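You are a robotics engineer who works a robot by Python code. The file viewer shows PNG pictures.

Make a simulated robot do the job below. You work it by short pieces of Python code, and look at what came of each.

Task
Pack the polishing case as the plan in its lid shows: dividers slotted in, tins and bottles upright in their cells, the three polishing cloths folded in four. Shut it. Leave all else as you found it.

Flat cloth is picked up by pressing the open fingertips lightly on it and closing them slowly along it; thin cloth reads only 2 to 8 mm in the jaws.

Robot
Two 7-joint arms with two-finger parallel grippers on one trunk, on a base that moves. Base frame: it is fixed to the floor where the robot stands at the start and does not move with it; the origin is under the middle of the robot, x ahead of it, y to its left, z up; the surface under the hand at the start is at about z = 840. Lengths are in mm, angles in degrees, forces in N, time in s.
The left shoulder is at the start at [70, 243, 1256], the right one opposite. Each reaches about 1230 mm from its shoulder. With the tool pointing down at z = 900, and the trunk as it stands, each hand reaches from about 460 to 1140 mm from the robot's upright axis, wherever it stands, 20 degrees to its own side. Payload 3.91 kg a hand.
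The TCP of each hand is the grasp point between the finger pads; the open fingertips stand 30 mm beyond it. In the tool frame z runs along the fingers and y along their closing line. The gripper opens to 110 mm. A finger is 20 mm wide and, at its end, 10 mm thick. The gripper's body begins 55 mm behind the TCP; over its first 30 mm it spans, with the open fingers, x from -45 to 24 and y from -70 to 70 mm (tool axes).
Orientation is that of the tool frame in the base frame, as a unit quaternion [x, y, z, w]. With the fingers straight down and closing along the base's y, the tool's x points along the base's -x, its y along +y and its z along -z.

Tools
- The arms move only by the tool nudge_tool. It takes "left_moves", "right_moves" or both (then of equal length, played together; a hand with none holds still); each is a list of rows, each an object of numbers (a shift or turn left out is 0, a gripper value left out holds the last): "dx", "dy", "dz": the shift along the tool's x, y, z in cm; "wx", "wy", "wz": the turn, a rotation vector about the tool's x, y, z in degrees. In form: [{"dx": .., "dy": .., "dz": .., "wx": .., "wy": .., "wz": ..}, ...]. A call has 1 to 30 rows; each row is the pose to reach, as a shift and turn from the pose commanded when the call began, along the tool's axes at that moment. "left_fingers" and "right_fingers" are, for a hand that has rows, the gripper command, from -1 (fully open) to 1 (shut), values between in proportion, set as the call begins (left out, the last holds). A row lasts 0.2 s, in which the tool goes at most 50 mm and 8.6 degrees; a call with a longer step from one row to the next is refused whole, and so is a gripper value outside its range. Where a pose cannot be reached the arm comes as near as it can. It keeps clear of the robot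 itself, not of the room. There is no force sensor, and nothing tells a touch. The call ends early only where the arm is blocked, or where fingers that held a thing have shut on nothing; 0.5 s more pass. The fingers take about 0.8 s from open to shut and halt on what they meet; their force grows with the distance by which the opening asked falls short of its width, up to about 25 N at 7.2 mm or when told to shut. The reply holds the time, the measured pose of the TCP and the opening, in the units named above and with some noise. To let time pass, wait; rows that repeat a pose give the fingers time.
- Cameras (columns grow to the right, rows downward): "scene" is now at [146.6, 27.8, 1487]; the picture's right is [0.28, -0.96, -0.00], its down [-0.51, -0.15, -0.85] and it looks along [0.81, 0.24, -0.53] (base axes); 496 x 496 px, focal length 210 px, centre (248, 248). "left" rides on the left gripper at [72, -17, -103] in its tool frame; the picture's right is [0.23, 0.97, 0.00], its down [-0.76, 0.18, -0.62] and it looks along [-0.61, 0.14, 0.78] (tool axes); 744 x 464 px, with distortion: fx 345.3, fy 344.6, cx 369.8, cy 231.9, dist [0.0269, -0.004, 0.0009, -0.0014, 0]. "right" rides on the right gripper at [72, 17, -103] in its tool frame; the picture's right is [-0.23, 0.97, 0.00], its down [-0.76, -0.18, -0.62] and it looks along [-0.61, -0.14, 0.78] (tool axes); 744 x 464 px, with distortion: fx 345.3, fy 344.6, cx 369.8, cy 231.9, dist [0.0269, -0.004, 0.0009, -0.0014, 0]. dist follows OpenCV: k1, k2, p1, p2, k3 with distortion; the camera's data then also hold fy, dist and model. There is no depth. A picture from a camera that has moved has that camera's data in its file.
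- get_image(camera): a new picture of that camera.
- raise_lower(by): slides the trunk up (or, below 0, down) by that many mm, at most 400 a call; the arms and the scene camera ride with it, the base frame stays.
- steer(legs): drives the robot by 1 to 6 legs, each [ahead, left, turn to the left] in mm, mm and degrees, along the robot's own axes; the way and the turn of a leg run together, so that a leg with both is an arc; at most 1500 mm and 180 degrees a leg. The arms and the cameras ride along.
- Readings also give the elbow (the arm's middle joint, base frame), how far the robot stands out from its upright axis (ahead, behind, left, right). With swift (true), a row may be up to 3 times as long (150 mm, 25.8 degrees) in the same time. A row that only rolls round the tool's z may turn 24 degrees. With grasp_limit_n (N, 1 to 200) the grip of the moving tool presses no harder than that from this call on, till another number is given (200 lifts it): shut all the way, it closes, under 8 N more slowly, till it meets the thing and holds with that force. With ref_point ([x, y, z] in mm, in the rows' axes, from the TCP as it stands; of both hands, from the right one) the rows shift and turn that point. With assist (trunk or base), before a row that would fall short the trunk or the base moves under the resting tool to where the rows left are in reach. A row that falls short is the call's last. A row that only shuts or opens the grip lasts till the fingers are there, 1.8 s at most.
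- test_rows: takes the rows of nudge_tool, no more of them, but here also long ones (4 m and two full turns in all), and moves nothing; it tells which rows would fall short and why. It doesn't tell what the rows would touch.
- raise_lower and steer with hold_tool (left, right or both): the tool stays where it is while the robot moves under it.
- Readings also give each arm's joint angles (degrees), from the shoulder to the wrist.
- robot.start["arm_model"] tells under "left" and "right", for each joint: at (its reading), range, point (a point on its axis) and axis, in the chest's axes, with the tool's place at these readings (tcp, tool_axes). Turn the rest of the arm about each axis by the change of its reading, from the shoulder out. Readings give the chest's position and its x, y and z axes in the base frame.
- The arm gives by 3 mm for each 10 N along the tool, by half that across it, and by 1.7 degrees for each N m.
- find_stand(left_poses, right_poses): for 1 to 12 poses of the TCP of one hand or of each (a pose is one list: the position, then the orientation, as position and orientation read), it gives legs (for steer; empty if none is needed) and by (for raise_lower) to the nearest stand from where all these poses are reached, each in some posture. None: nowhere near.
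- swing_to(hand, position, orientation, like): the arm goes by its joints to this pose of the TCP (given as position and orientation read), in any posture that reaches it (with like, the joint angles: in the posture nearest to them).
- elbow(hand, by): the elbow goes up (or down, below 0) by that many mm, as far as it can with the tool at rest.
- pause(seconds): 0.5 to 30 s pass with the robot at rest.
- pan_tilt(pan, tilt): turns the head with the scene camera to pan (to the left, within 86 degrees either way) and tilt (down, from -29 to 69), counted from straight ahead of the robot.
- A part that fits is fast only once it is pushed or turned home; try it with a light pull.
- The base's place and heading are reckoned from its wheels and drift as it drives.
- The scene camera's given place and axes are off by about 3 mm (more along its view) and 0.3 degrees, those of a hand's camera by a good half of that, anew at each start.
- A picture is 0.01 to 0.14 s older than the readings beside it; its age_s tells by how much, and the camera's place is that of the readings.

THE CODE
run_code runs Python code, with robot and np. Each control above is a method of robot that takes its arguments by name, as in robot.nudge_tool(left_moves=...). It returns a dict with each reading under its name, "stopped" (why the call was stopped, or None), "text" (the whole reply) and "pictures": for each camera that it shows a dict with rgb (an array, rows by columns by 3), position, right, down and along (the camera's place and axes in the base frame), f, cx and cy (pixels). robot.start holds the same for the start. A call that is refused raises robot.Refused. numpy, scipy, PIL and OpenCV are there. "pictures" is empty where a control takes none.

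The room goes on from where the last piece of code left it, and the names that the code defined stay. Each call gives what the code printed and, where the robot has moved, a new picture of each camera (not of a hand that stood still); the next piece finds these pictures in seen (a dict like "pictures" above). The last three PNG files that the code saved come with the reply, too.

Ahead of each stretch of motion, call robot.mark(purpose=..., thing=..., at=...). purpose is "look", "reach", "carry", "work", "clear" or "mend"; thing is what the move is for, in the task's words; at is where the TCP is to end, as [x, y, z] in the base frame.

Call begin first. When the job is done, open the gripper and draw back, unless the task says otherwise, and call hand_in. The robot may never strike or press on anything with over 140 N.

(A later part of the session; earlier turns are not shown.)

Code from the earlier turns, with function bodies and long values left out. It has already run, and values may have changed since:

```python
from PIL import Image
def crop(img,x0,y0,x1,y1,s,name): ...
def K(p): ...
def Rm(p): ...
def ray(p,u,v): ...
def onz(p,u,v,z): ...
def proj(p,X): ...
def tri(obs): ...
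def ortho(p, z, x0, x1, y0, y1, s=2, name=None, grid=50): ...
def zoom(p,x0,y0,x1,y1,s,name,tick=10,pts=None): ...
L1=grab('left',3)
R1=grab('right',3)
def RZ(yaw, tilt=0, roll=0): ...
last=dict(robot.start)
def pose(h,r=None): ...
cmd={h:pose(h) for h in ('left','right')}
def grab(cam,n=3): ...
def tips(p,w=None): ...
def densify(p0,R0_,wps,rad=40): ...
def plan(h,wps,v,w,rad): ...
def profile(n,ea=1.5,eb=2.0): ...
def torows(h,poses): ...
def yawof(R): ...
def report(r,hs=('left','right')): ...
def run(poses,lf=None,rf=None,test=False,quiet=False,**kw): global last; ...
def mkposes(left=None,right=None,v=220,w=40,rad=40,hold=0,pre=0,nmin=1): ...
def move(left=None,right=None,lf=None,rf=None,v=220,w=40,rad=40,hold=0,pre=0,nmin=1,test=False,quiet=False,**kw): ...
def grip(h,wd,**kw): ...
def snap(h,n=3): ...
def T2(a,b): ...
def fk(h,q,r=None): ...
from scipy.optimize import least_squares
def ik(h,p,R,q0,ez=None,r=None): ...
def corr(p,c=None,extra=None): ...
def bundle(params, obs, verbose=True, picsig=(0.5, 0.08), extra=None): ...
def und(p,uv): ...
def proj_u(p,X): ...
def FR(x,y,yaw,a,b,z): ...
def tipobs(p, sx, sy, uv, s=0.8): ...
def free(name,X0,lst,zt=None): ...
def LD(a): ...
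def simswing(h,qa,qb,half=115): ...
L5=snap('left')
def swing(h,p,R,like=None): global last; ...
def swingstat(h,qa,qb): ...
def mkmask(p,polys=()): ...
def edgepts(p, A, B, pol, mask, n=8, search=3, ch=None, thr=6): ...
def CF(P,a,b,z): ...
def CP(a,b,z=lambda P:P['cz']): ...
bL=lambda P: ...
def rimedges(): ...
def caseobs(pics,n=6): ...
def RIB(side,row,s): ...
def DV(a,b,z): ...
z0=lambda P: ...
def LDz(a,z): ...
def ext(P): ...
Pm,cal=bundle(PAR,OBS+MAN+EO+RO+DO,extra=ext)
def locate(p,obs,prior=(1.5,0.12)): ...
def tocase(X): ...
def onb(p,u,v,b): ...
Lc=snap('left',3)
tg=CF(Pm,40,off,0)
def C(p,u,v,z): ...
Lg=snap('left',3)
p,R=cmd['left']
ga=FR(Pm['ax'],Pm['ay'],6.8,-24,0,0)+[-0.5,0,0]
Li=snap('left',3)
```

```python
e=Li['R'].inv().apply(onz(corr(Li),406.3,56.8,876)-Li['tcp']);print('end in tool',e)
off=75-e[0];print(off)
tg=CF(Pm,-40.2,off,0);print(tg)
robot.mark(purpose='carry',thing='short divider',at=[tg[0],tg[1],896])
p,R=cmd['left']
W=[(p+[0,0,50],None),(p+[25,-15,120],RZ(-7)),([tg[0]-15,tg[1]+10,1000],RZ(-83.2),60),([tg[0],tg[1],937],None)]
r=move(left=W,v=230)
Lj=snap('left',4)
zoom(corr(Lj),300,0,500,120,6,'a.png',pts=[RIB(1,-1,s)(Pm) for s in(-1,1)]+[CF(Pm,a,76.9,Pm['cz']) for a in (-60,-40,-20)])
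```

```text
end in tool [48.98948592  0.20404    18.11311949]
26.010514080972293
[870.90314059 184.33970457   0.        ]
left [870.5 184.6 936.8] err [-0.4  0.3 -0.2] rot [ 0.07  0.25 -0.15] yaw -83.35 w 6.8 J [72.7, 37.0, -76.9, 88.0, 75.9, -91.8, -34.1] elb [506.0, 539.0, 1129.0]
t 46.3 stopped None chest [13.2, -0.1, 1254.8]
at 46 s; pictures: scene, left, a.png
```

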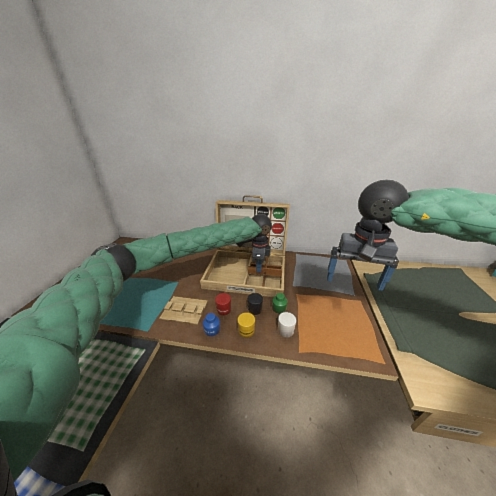

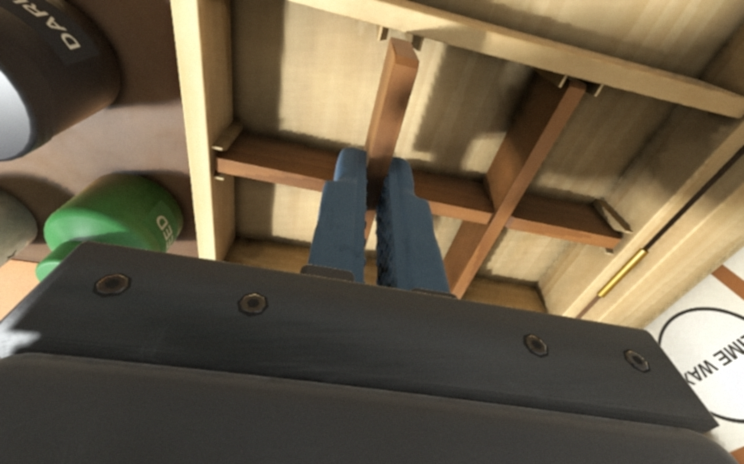

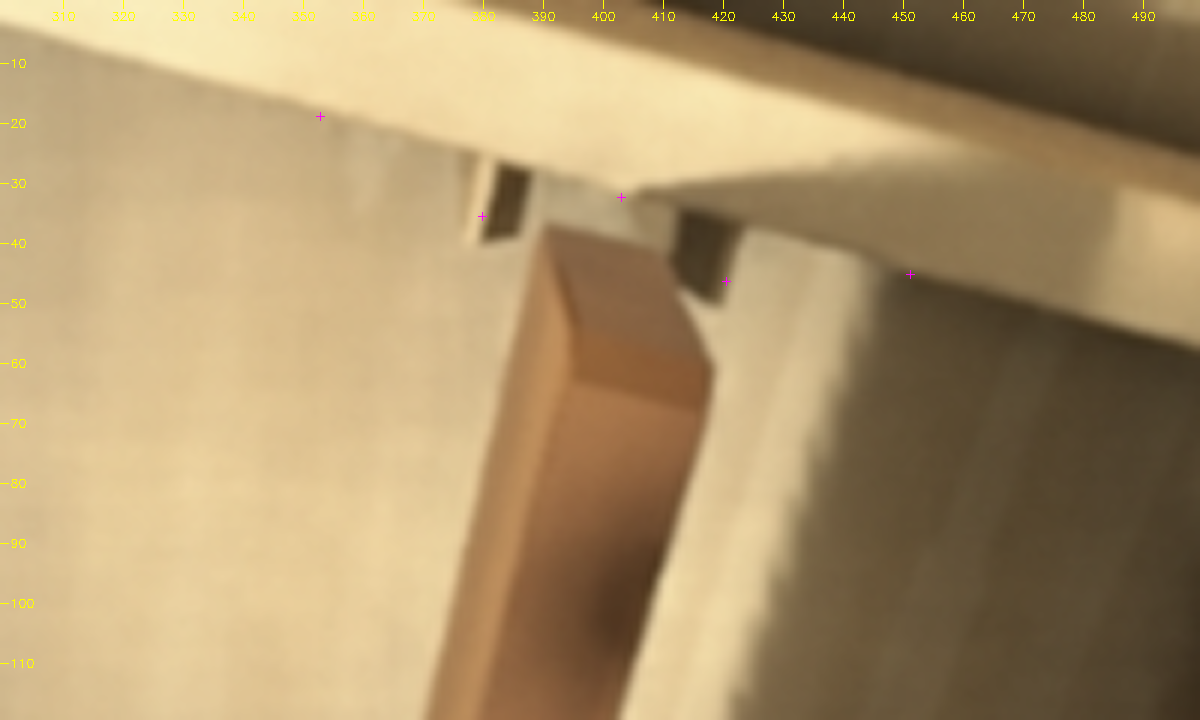

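```python
q=corr(Lj);print(C(q,406.3,57,Lj['tcp'][2]-18.1),C(q,403,31.5,Pm['cz']))
robot.mark(purpose='work',thing='short divider into its slots',at=[tg[0],tg[1],896])
p,R=cmd['left']
r=move(left=[(np.array([p[0]+0.3,p[1]-0.3,893.0]),R)],v=35)
Lk=snap('left',3)
def ellfit(p,X0,r0,z0,mask=None,pol=1,ch=None,search=4):
    pts=[]
    for th in np.radians(np.arange(0,360,10)):
        d=np.array([np.cos(th),np.sin(th),0]);tn=np.array([-d[1],d[0],0]);X=np.array([X0[0],X0[1],z0])+r0*d
        pts+=edgepts(p,X-tn,X+tn,-d*pol,mask if mask is not None else mkmask(p),n=1,search=search,ch=ch,thr=4)
    return pts
zoom(corr(L5),0,0,260,120,5,'a.png')
zoom(corr(Lc),60,0,300,250,4.5,'b.png')
```

```text
[-41.   75.3 918.7] [-40.1  77.2 883.3]
left [870.8 184.5 895.8] err [-0.4  0.5  2.8] rot [ 0.07  0.25 -0.15] yaw -83.35 w 6.8 J [71.0, 36.5, -78.5, 86.5, 74.5, -88.8, -34.7] elb [504.0, 535.0, 1114.0]
t 48.1 stopped None chest [12.4, -0.2, 1254.8]
at 48 s; pictures: scene, left, a.png, b.png
```

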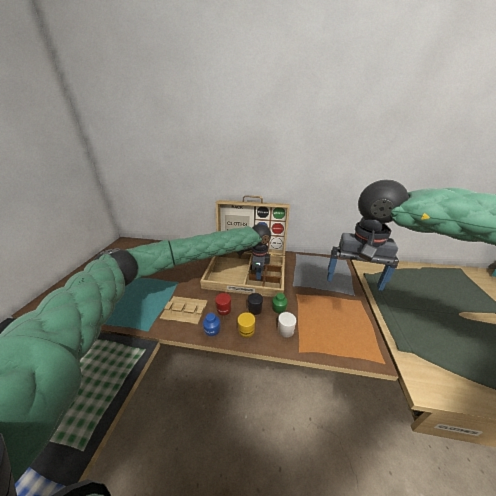

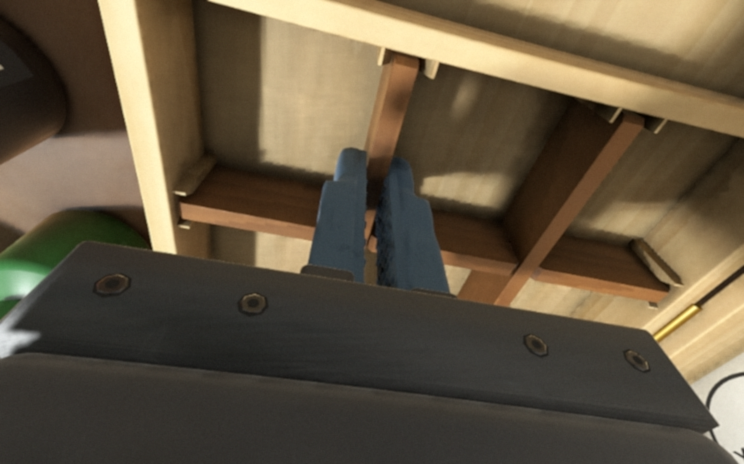

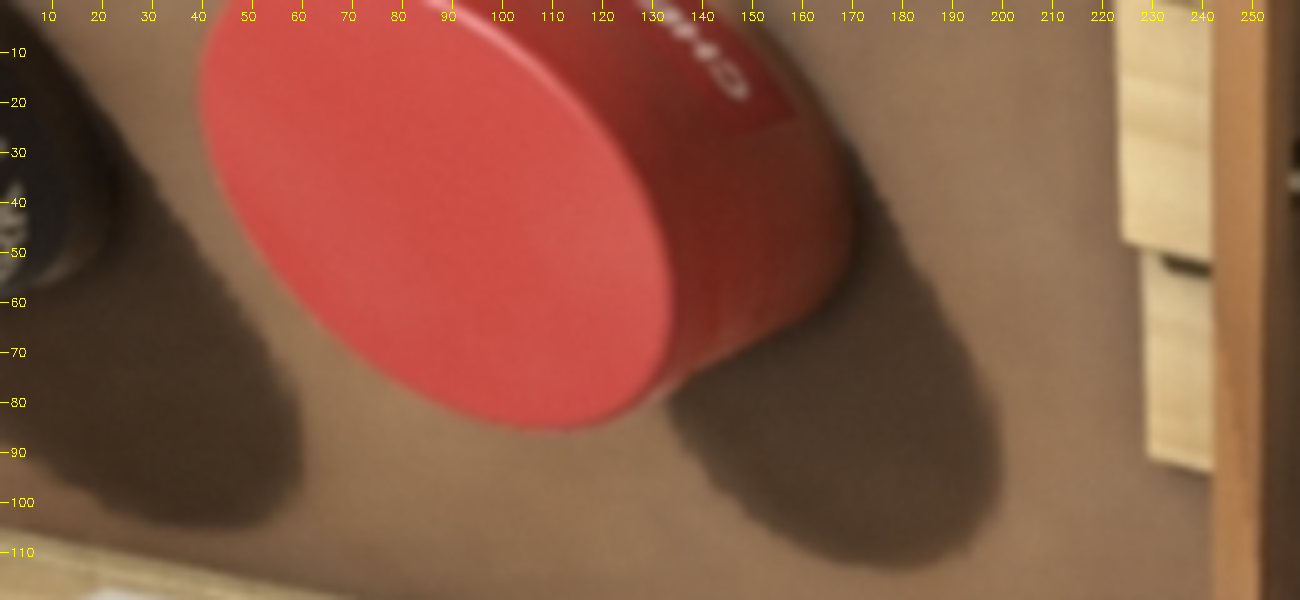

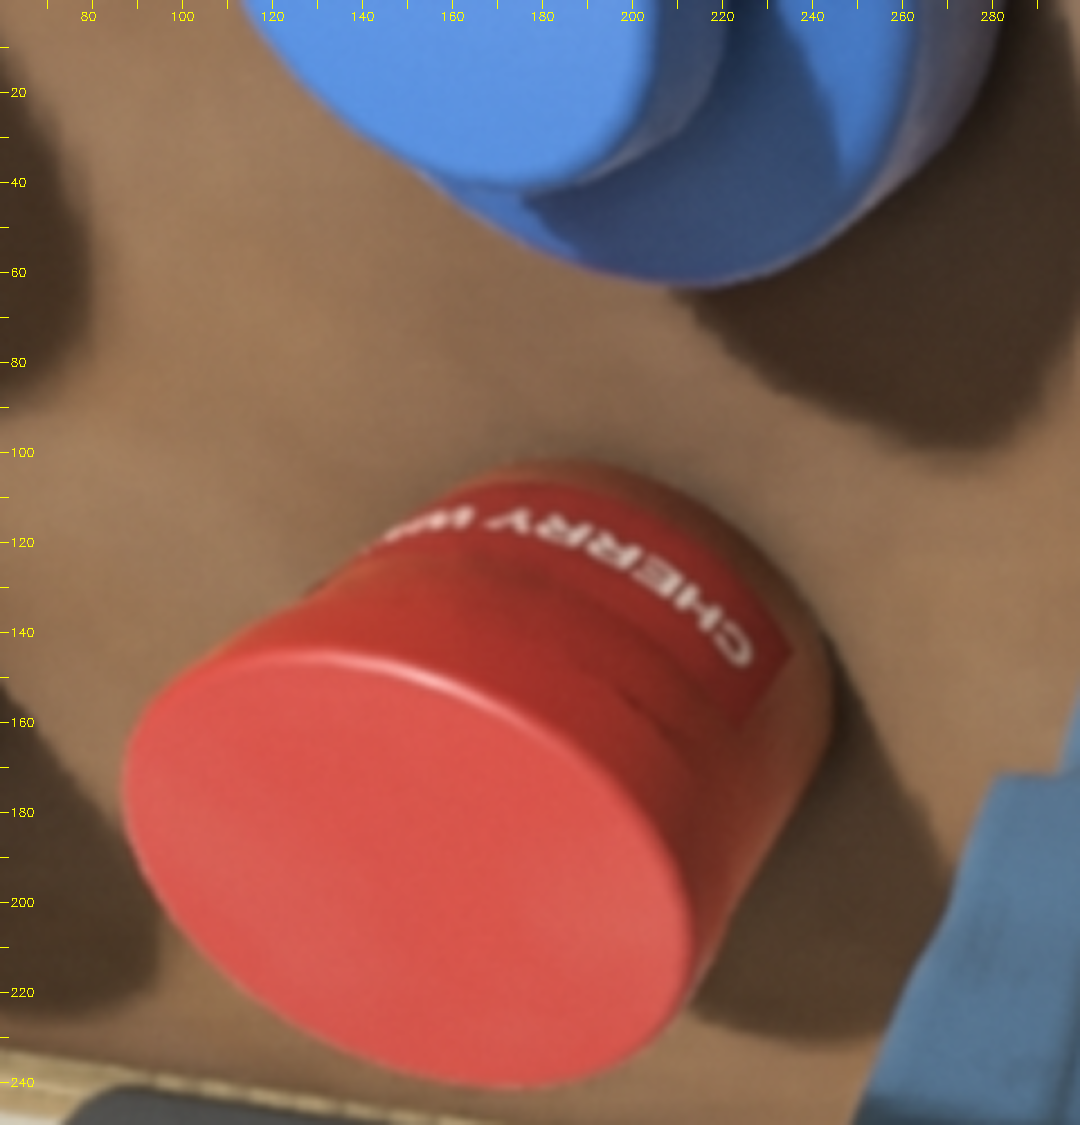

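```python
def circfit(obs,x0,zfix=None,rfix=None):
    def f(x):
        z=zfix or x[2];r_=rfix or x[3]
        res=[np.linalg.norm(onz(p,u,v,z)[:2]-x[:2])-r_ for p,pts in obs for u,v in pts]
        return res+[(x[2]-x0[2])*1e-3,(x[3]-x0[3])*1e-3]
    s=least_squares(f,np.array(x0,float),loss='soft_l1');return s.x.round(1),np.abs(s.fun).max().round(2)
print('red',circfit([(corr(Lc),[(87,175),(100,150),(130,144),(170,155),(200,178),(213.5,210),(200,234),(170,241),(130,231.5),(100,206)]),(corr(L5),[(39.5,18),(50,48.5),(75,74),(108,85.5),(128,78),(134,60),(125,30.5),(100,7)])],[675,285,900,29]))
a=ortho(corr(L1),900,530,790,-10,330,3,None,grid=20);b=ortho(corr(R1),900,530,790,-10,330,3,None,grid=20)
Image.fromarray(a).save('a.png');Image.fromarray(b).save('b.png')
zoom(corr(Lj),0,0,200,290,4,'c.png')
```

```text
red (array([672.5, 275.9, 903.9,  28.9]), np.float64(1.16))
at 48 s; pictures: a.png, b.png, c.png
```

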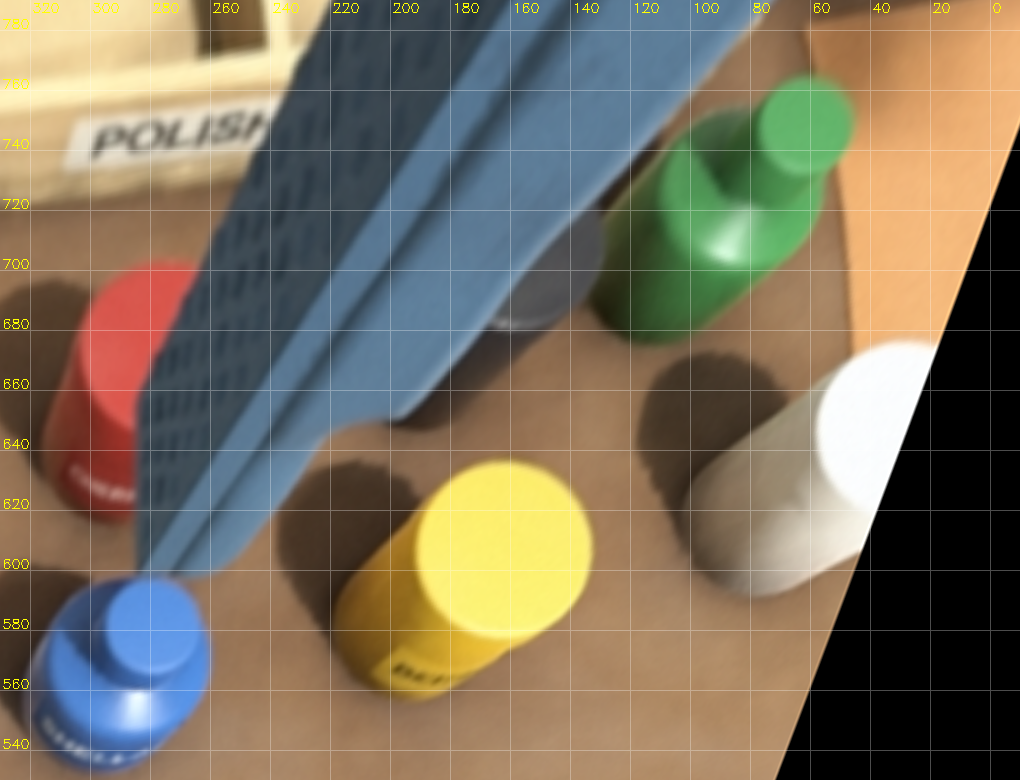

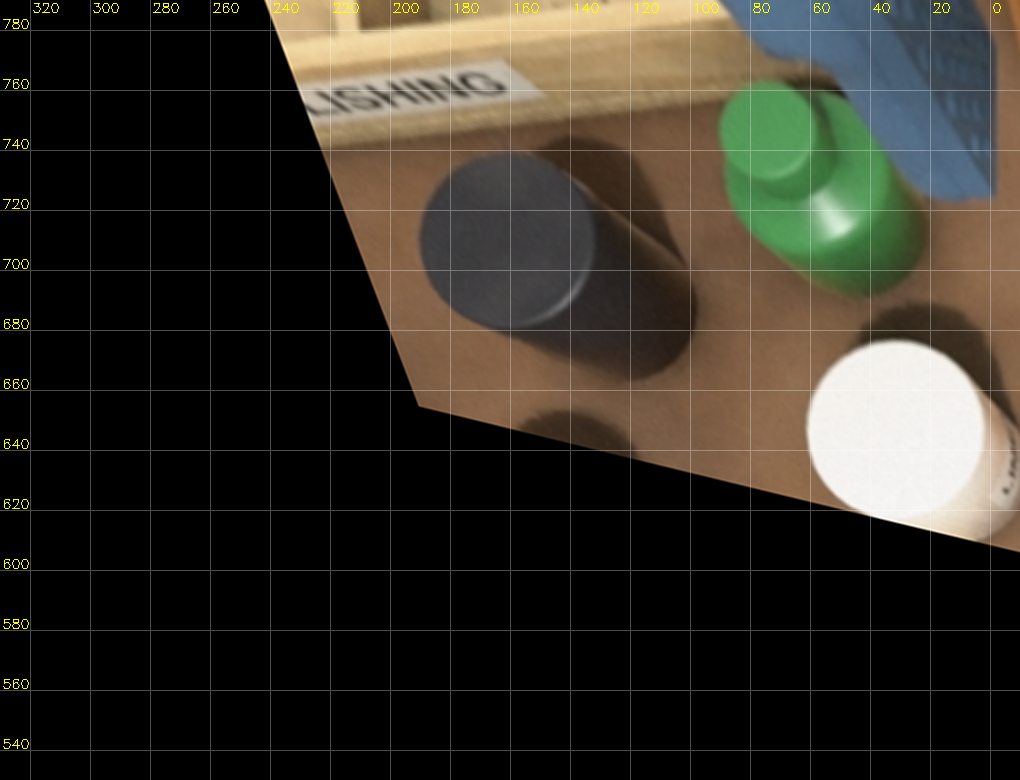

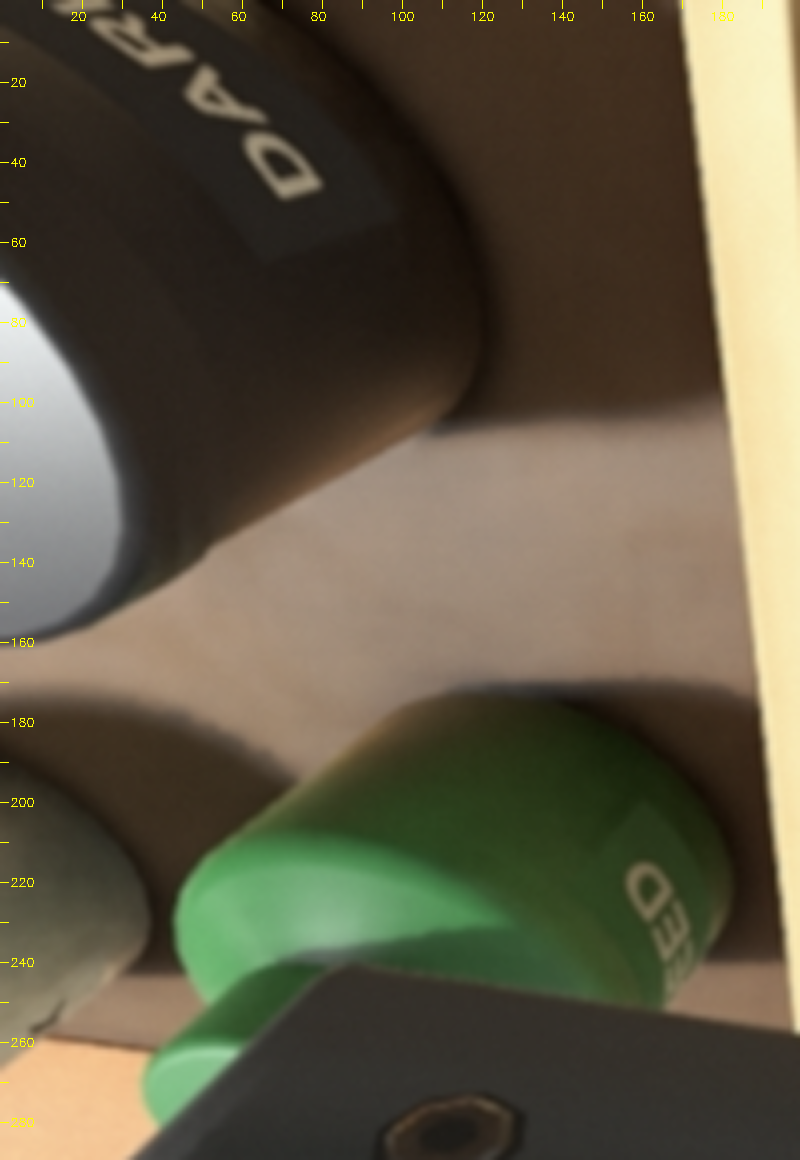

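```python
IT=dict(red=(672.5,275.9),yellow=(605.7,163.2),black=(709,160),white=(646,30.5),green=(743,68),blue=(577.3,282))
CELL=dict(black=(80,40.2),green=(80,-40.2),blue=(0,40.2),red=(0,-40.2),yellow=(-80,40.2),white=(-80,-40.2))
def at(xy,z): return np.array([xy[0],xy[1],z],float)
robot.mark(purpose='clear',thing='short divider',at=[868,184,965])
p,R=cmd['left']
r=run({'left':[(p+[0,0,2.5],R)]*2},lf=36,quiet=True)
robot.mark(purpose='reach',thing='black tin',at=list(at(IT['black'],917)))
poses=mkposes(left=[(at(p,960),None),(at(p,985)+[-25,0,0],RZ(-70)),(at(IT['black'],985),RZ(6.8),35),(at(IT['black'],917),None)],v=200)
print(len(poses['left']))
r=run({'left':poses['left'][:3]},quiet=True)
r=run({'left':poses['left'][3:]},lf=82)
Lm=snap('left',2)
```

```text
16
left [708.7 160.6 916.7] err [-0.3  0.6 -0.3] rot [-0.13  0.22 -0.15] yaw 6.65 w 81.7 J [63.2, 43.8, -72.2, 111.3, 71.4, -95.2, 70.3] elb [445.0, 591.0, 1078.0]
t 52.9 stopped None chest [12.2, 0.1, 1254.6]
at 53 s; pictures: scene, left
```

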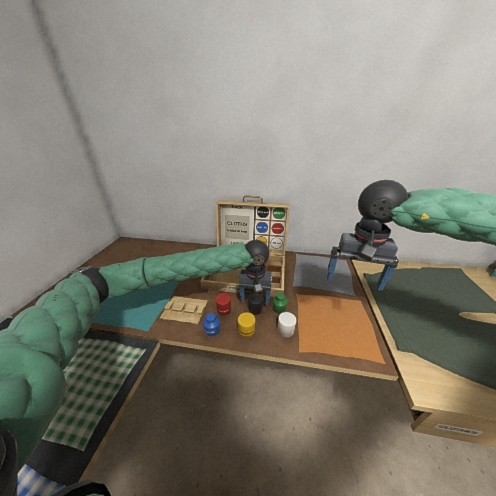

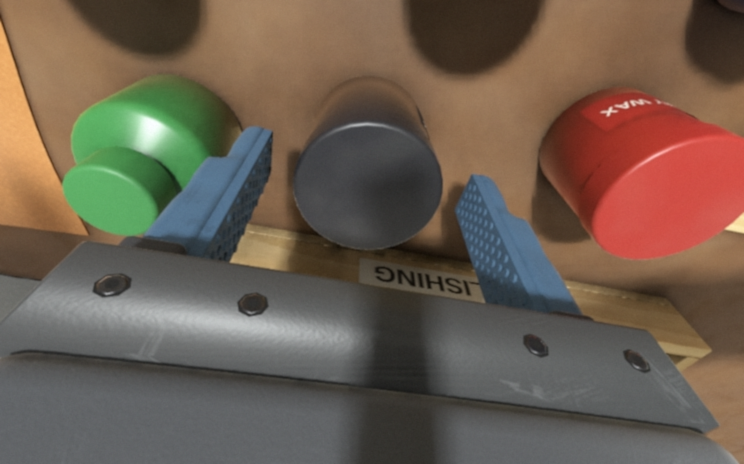

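```python
q=corr(Lm)
a=ortho(q,902.5,660,780,30,320,4,None,grid=20);b=ortho(q,909,660,780,30,320,4,None,grid=20)
Image.fromarray(np.vstack([a,b])).save('a.png')
print('green cap',circfit([(q,[(63,187),(80,168),(110,167.5),(140,181),(158,208),(150,229),(120,235),(85,220)]),(corr(R1),[(562,140),(566,128),(580,120),(590,123),(593,131),(586,144),(573,150)])],[743,68,909,15.5]))
r=grip('left',0)
```

```text
green cap (array([741.9,  70.1, 909.5,  15.7]), np.float64(1.62))
left [708.4 160.6 916.5] err [-0.6  0.6 -0.5] rot [ 0.    0.   -0.15] yaw 6.65 w 57.6 J [63.1, 43.8, -72.2, 111.4, 71.2, -95.2, 70.3] elb [445.0, 591.0, 1078.0]
t 54.1 stopped None chest [12.1, 0.2, 1254.6]
at 54 s; pictures: scene, left, a.png
```

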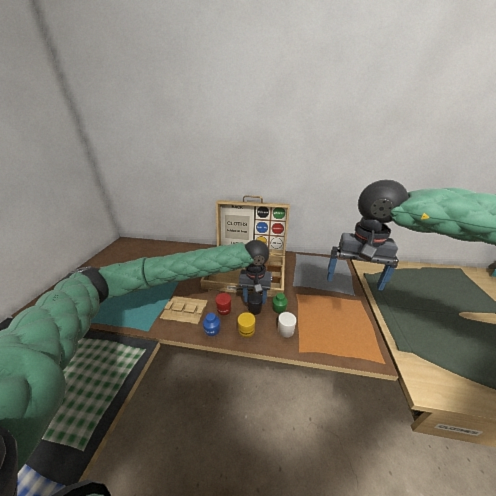

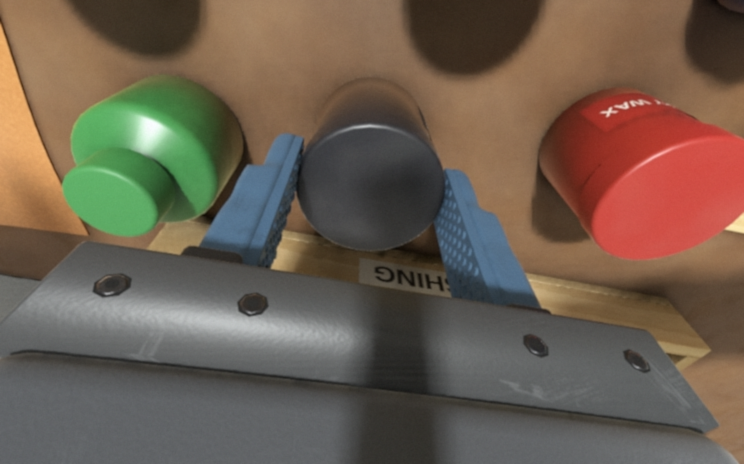

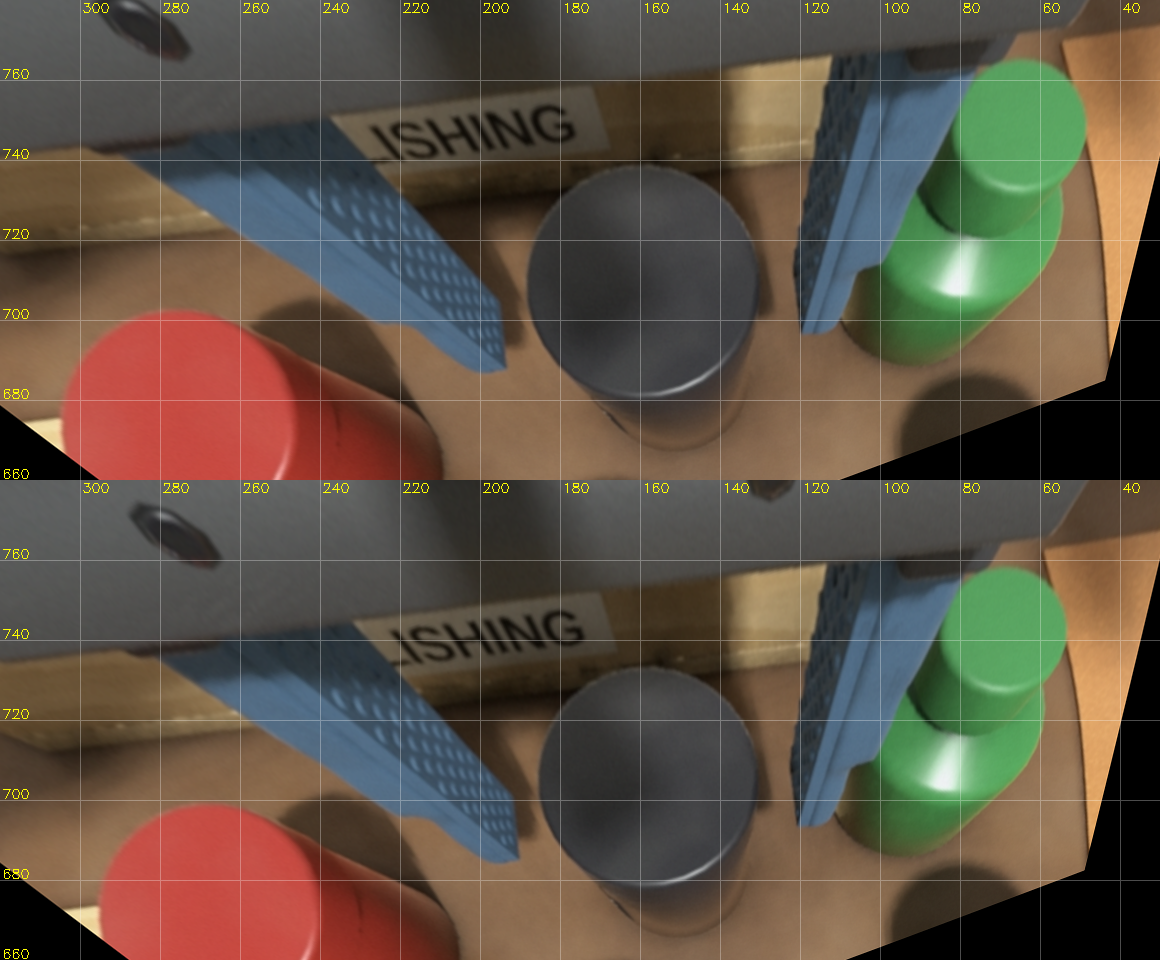

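```python
IT['green']=(742.5,69.2)
def cell(n,da=0,db=0): return CF(Pm,CELL[n][0]+da,CELL[n][1]+db,0)[:2]
c=cell('black',-1)
robot.mark(purpose='carry',thing='black tin',at=list(at(c,924)))
p,R=cmd['left']
WL=[(at(p,995),None,30),(at(c,995),None,25),(at(c,972),None)]
WR=[(at(IT['green'],1010)+[-10,-15,0],RZ(6.8),50),(at(IT['green'],972),None)]
move(left=WL+[(at(c,924),None)],right=WR,test=True)
r=move(left=WL+[(at(c,924),None)],right=WR,rf=56,v=170)
Ln=snap('left',2);R8=snap('right',3)
ortho(corr(R8),909,690,800,10,130,6,'a.png',grid=10);
```

```text
11 rows: every row is in reach
left [987.  213.9 924.4] err [-0.6  1.4  0.4] rot [ 0.    0.   -0.15] yaw 6.65 w 57.6 J [72.9, 28.4, -72.5, 65.9, 72.1, -91.5, 41.6] elb [544.0, 469.0, 1121.0]
right [741.3  68.6 973.7] err [-1.2 -0.6  1.7] rot [-0.1  -0.24 -0.03] yaw 6.77 w 56.2 J [89.2, 21.7, -97.8, 99.3, -93.0, 81.9, -108.9] elb [586.0, -408.0, 1243.0]
t 58.0 stopped None chest [14.7, 1.6, 1254.4]
at 58 s; pictures: scene, right, left, a.png
```

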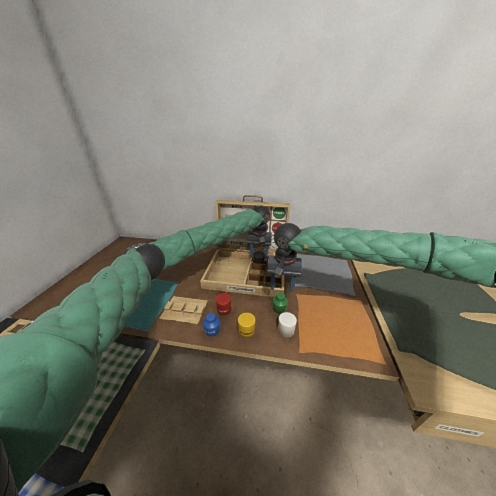

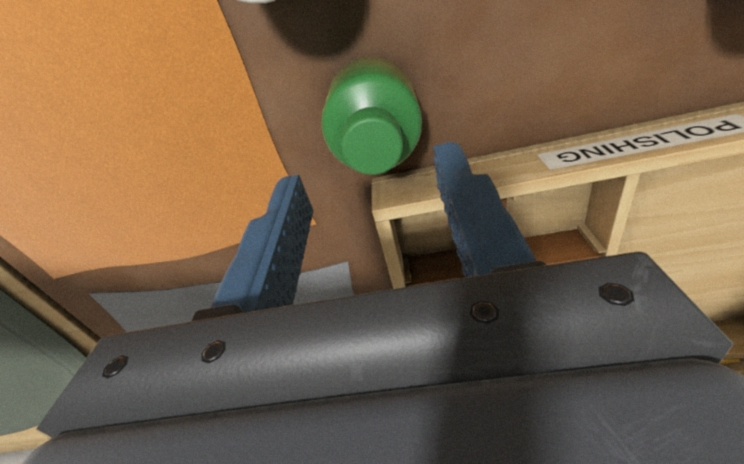

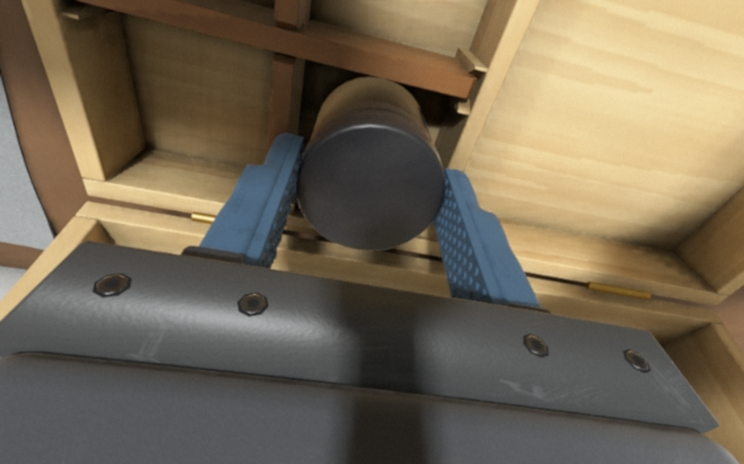

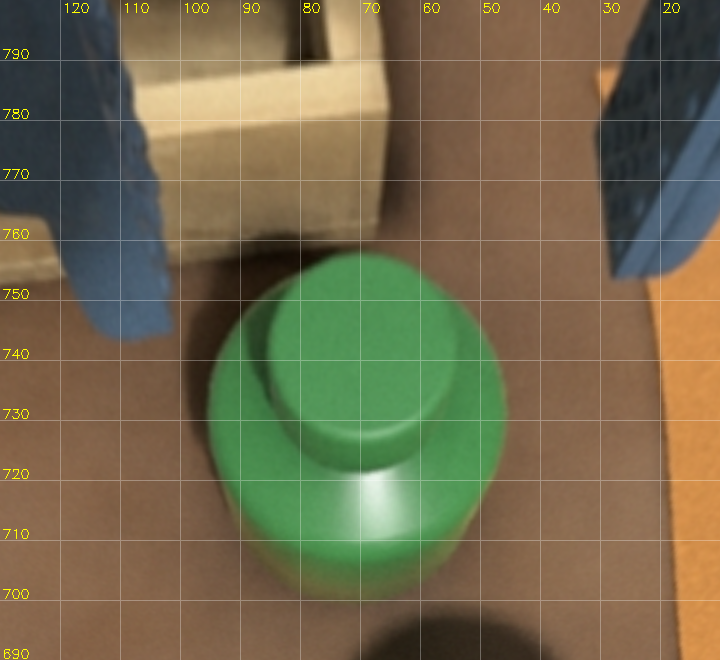

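```python
cmd['right']=pose('right')
robot.mark(purpose='reach',thing='green bottle',at=list(at(IT['green'],925)))
r=move(left=[(cmd['left'][0],None)],right=[(at((742.3,69.6),925),RZ(6.8))],lf=69,v=130)
p,R=cmd['left']
robot.mark(purpose='reach',thing='blue bottle',at=list(at(IT['blue'],925)))
r=move(left=[(at(p,985),None,25),([800,300,1000],None,100),(at(IT['blue'],995),None,30),(at(IT['blue'],965),None)],right=[(cmd['right'][0],None)],rf=0,v=230)
Lo=snap('left',2);R9=snap('right',2)
a=ortho(corr(Lo),909,530,630,230,330,6,None,grid=10);b=ortho(corr(R9),909,690,790,20,120,6,None,grid=10)
Image.fromarray(np.hstack([a,b])).save('a.png')
```

```text
left [987.5 213.5 923.5] err [-0.1  1.  -0.5] rot [ 0.    0.   -0.15] yaw 6.65 w 68.8 J [72.8, 28.4, -72.5, 65.8, 72.1, -91.4, 41.5] elb [544.0, 468.0, 1120.0]
right [742.   69.6 924.9] err [-0.3  0.  -0.1] rot [ 0.11  0.12 -0.03] yaw 6.77 w 56.2 J [86.2, 21.1, -99.3, 97.8, -95.6, 79.6, -109.3] elb [586.0, -403.0, 1215.0]
t 59.1 stopped None chest [15.0, 1.6, 1254.3]
left [576.  282.4 964.1] err [-1.3  0.4 -0.9] rot [-0.01  0.11 -0.15] yaw 6.65 w 68.8 J [61.2, 63.6, -69.4, 130.3, 76.5, -93.6, 70.6] elb [314.0, 712.0, 1137.0]
right [742.6  69.8 925. ] err [0.3 0.2 0. ] rot [-0.01  0.23 -0.03] yaw 6.77 w 31.0 J [86.1, 21.1, -99.4, 97.3, -95.4, 79.6, -109.8] elb [586.0, -403.0, 1215.0]
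t 62.3 stopped None chest [11.6, 3.4, 1255.2]
at 62 s; pictures: scene, right, left, a.png
```

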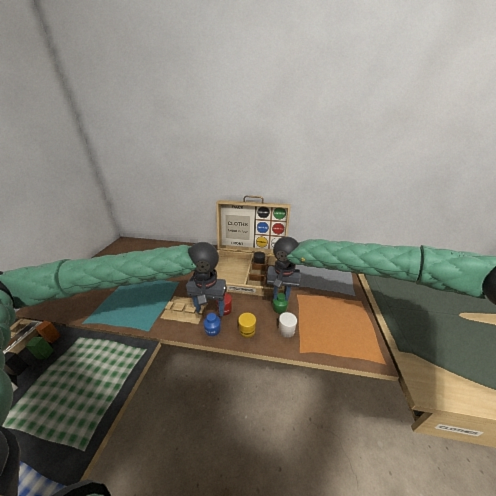

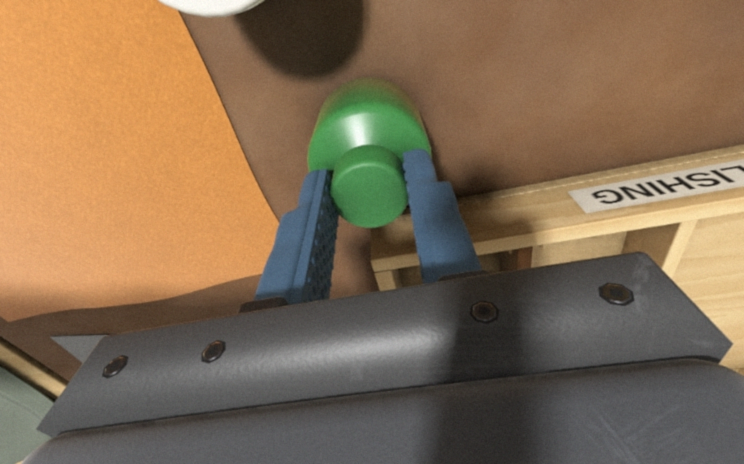

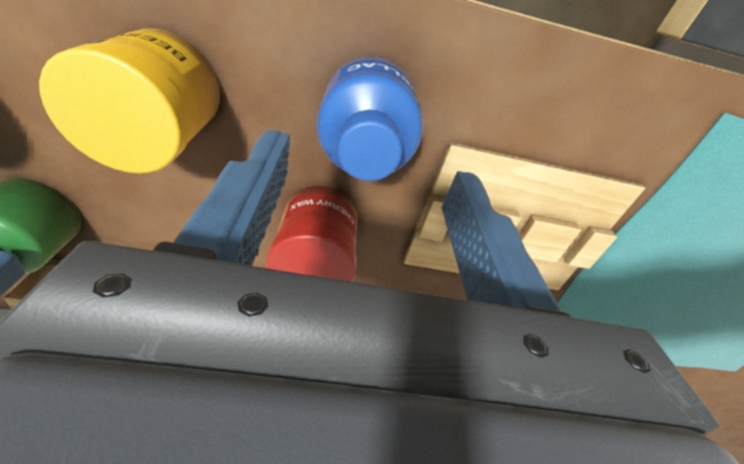

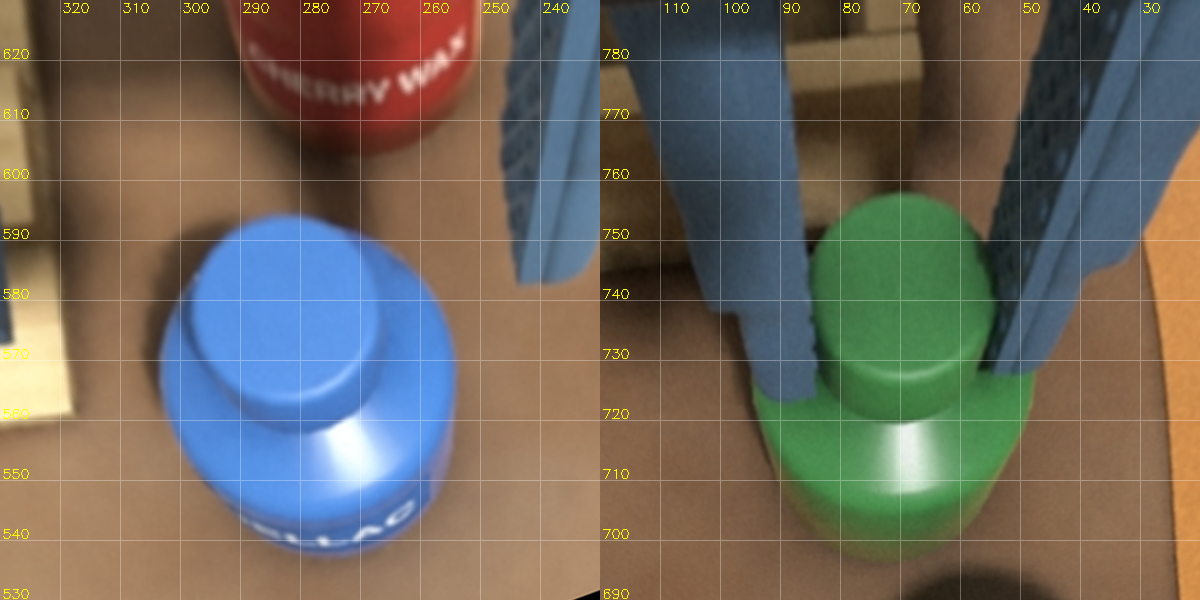

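```python
IT['blue']=(578.7,282.4)
c=cell('green')
robot.mark(purpose='carry',thing='green bottle',at=list(at(c,932)))
p,R=cmd['right']
WR=[(at(p,1000),None,28),(at(c,1000),None,22),(at(c,932),None)]
WL=[(at(IT['blue'],925.5)+[1,-0.3,0],None)]
move(left=WL,right=WR,test=True)
r=move(left=WL,right=WR,v=170)
Ra=snap('right',2)
```

```text
11 rows: every row is in reach
left [577.9 283.1 925.4] err [-1.8  1.  -0.1] rot [-0.11 -0.01 -0.15] yaw 6.65 w 68.8 J [58.5, 63.2, -70.8, 129.1, 72.9, -91.3, 70.1] elb [311.0, 709.0, 1121.0]
right [998.1 133.2 933. ] err [0.  0.4 1. ] rot [-0.01  0.23 -0.03] yaw 6.77 w 31.0 J [84.8, -1.7, -96.1, 42.3, -89.3, 81.7, -142.6] elb [607.0, -190.0, 1202.0]
t 65.2 stopped None chest [12.6, 5.1, 1254.0]
at 65 s; pictures: scene, right, left
```

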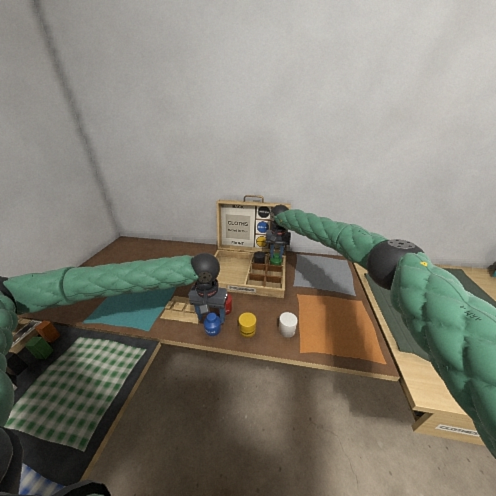

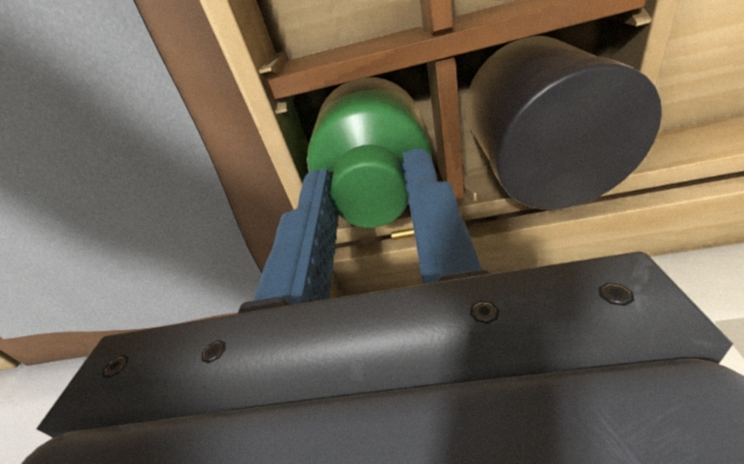

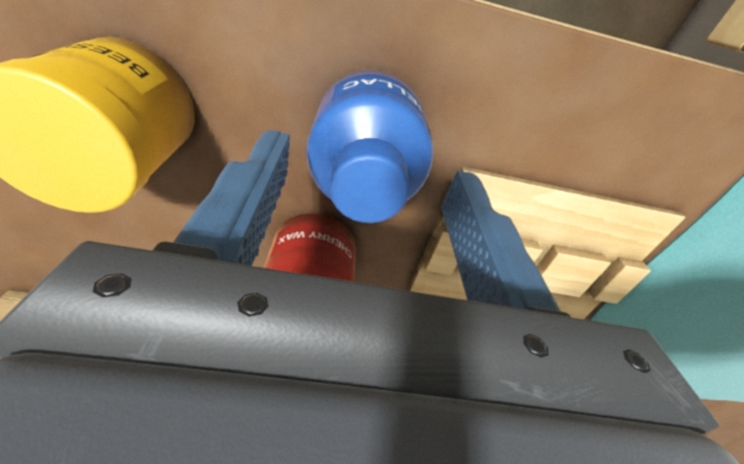

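```python
r=run({'left':[cmd['left']]*3,'right':[cmd['right']]*3},lf=0,rf=52)
Lp=snap('left',2)
c=cell('blue')
robot.mark(purpose='carry',thing='blue bottle',at=list(at(c,932.5)))
pl=cmd['left'][0];pr=cmd['right'][0]
WL=[(at(pl,1012),None,28),([770,275,1012],None,100),(at(c,1005),None,22),(at(c,932.5),None)]
WR=[(at(pr,990),None,25),([860,0,1010],None,100),(at(IT['white'],1000),None,30),(at(IT['white'],965),None)]
move(left=WL,right=WR,test=True)
if 25<last['left_gripper_width']<35:
    r=move(left=WL,right=WR,v=190)
    Rb=snap('right',2)
    ortho(corr(Rb),902.5,600,700,-20,80,6,'a.png',grid=10);
```

```text
left [579.6 282.7 924.8] err [-0.1  0.6 -0.7] rot [-0.24  0.22 -0.15] yaw 6.65 w 31.0 J [58.5, 63.0, -70.7, 128.9, 73.1, -91.3, 69.9] elb [312.0, 709.0, 1121.0]
right [998.4 133.2 931.2] err [ 0.3  0.4 -0.8] rot [-0.02  0.34 -0.03] yaw 6.77 w 51.8 J [84.7, -1.8, -96.1, 42.1, -89.3, 81.8, -142.7] elb [607.0, -189.0, 1201.0]
t 66.6 stopped None chest [13.0, 5.1, 1253.8]
13 rows: every row is in reach
left [909.  203.9 932.7] err [-0.1  0.7  0.2] rot [-0.24  0.22 -0.15] yaw 6.65 w 31.0 J [70.2, 34.7, -71.7, 81.5, 72.8, -93.6, 50.2] elb [511.0, 522.0, 1109.0]
right [645.6  29.8 965.5] err [-0.4 -0.7  0.5] rot [-0.01  0.23 -0.03] yaw 6.77 w 51.8 J [88.5, 27.7, -98.8, 113.7, -95.5, 81.8, -100.3] elb [565.0, -462.0, 1238.0]
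t 70.1 stopped None chest [13.9, 1.2, 1255.1]
at 70 s; pictures: scene, right, left, a.png
```

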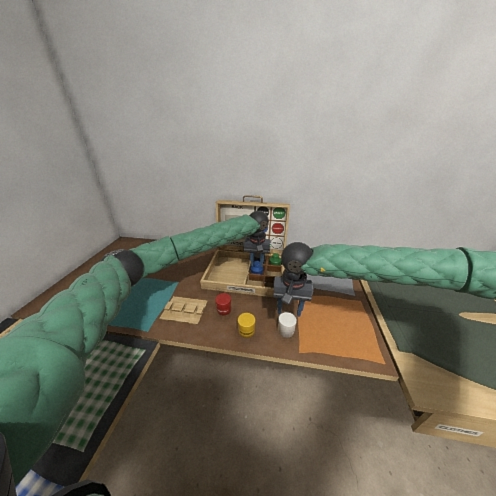

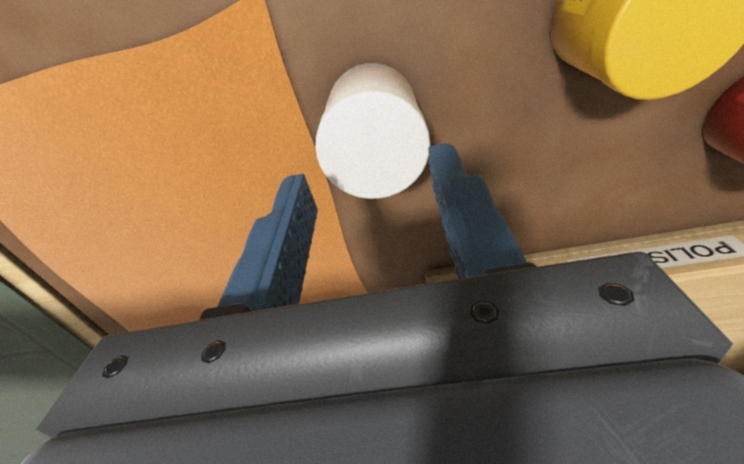

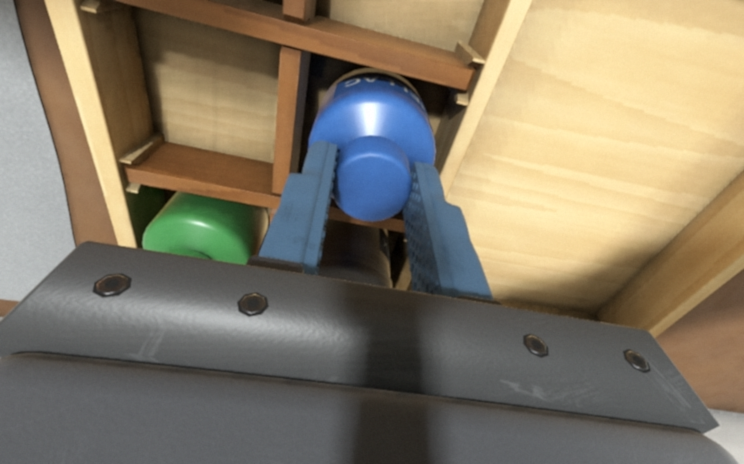

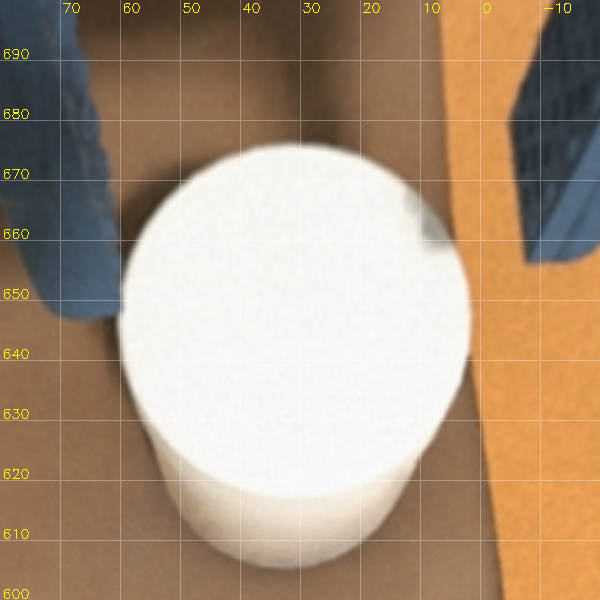

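```python
IT['white']=(646.6,31.0);IT['red']=(673,276)
robot.mark(purpose='reach',thing='white tin',at=list(at(IT['white'],917)))
r=move(left=[(cmd['left'][0],None)],right=[(at(IT['white'],917),None)],lf=82,rf=82,v=90,pre=1)
p=cmd['left'][0]
robot.mark(purpose='reach',thing='red tin',at=list(at(IT['red'],917)))
r=move(left=[(at(p,985),None,25),(at(IT['red'],985),None,30),(at(IT['red'],917),None)],right=[(cmd['right'][0],None)],rf=0,v=200)
Lq=snap('left',2);Rc=snap('right',2)
a=ortho(corr(Lq),902.5,620,720,230,330,6,None,grid=10);b=ortho(corr(Rc),902.5,600,700,-20,80,6,None,grid=10)
Image.fromarray(np.hstack([a,b])).save('a.png')
```

```text
left [908.5 204.2 931.5] err [-0.6  1.  -1. ] rot [-0.22 -0.13 -0.15] yaw 6.65 w 82.4 J [70.1, 34.8, -71.7, 81.7, 72.5, -93.3, 50.3] elb [510.0, 522.0, 1109.0]
right [647.   31.4 917. ] err [0.4 0.4 0. ] rot [-0.13  0.34 -0.03] yaw 6.77 w 81.7 J [85.9, 27.0, -101.3, 112.1, -98.8, 79.2, -100.5] elb [567.0, -455.0, 1214.0]
t 72.0 stopped None chest [13.9, 1.5, 1255.5]
left [672.  276.4 916.3] err [-1.   0.4 -0.7] rot [-0.22 -0.13 -0.15] yaw 6.65 w 82.4 J [61.0, 56.7, -71.0, 116.9, 73.1, -91.4, 63.9] elb [361.0, 675.0, 1108.0]
right [646.7  31.2 917.2] err [0.1 0.2 0.2] rot [ 0.22  0.13 -0.03] yaw 6.77 w 58.0 J [85.8, 27.2, -101.2, 112.0, -98.9, 79.0, -100.8] elb [566.0, -457.0, 1212.0]
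t 74.7 stopped None chest [11.9, 2.7, 1255.0]
at 75 s; pictures: scene, right, left, a.png
```

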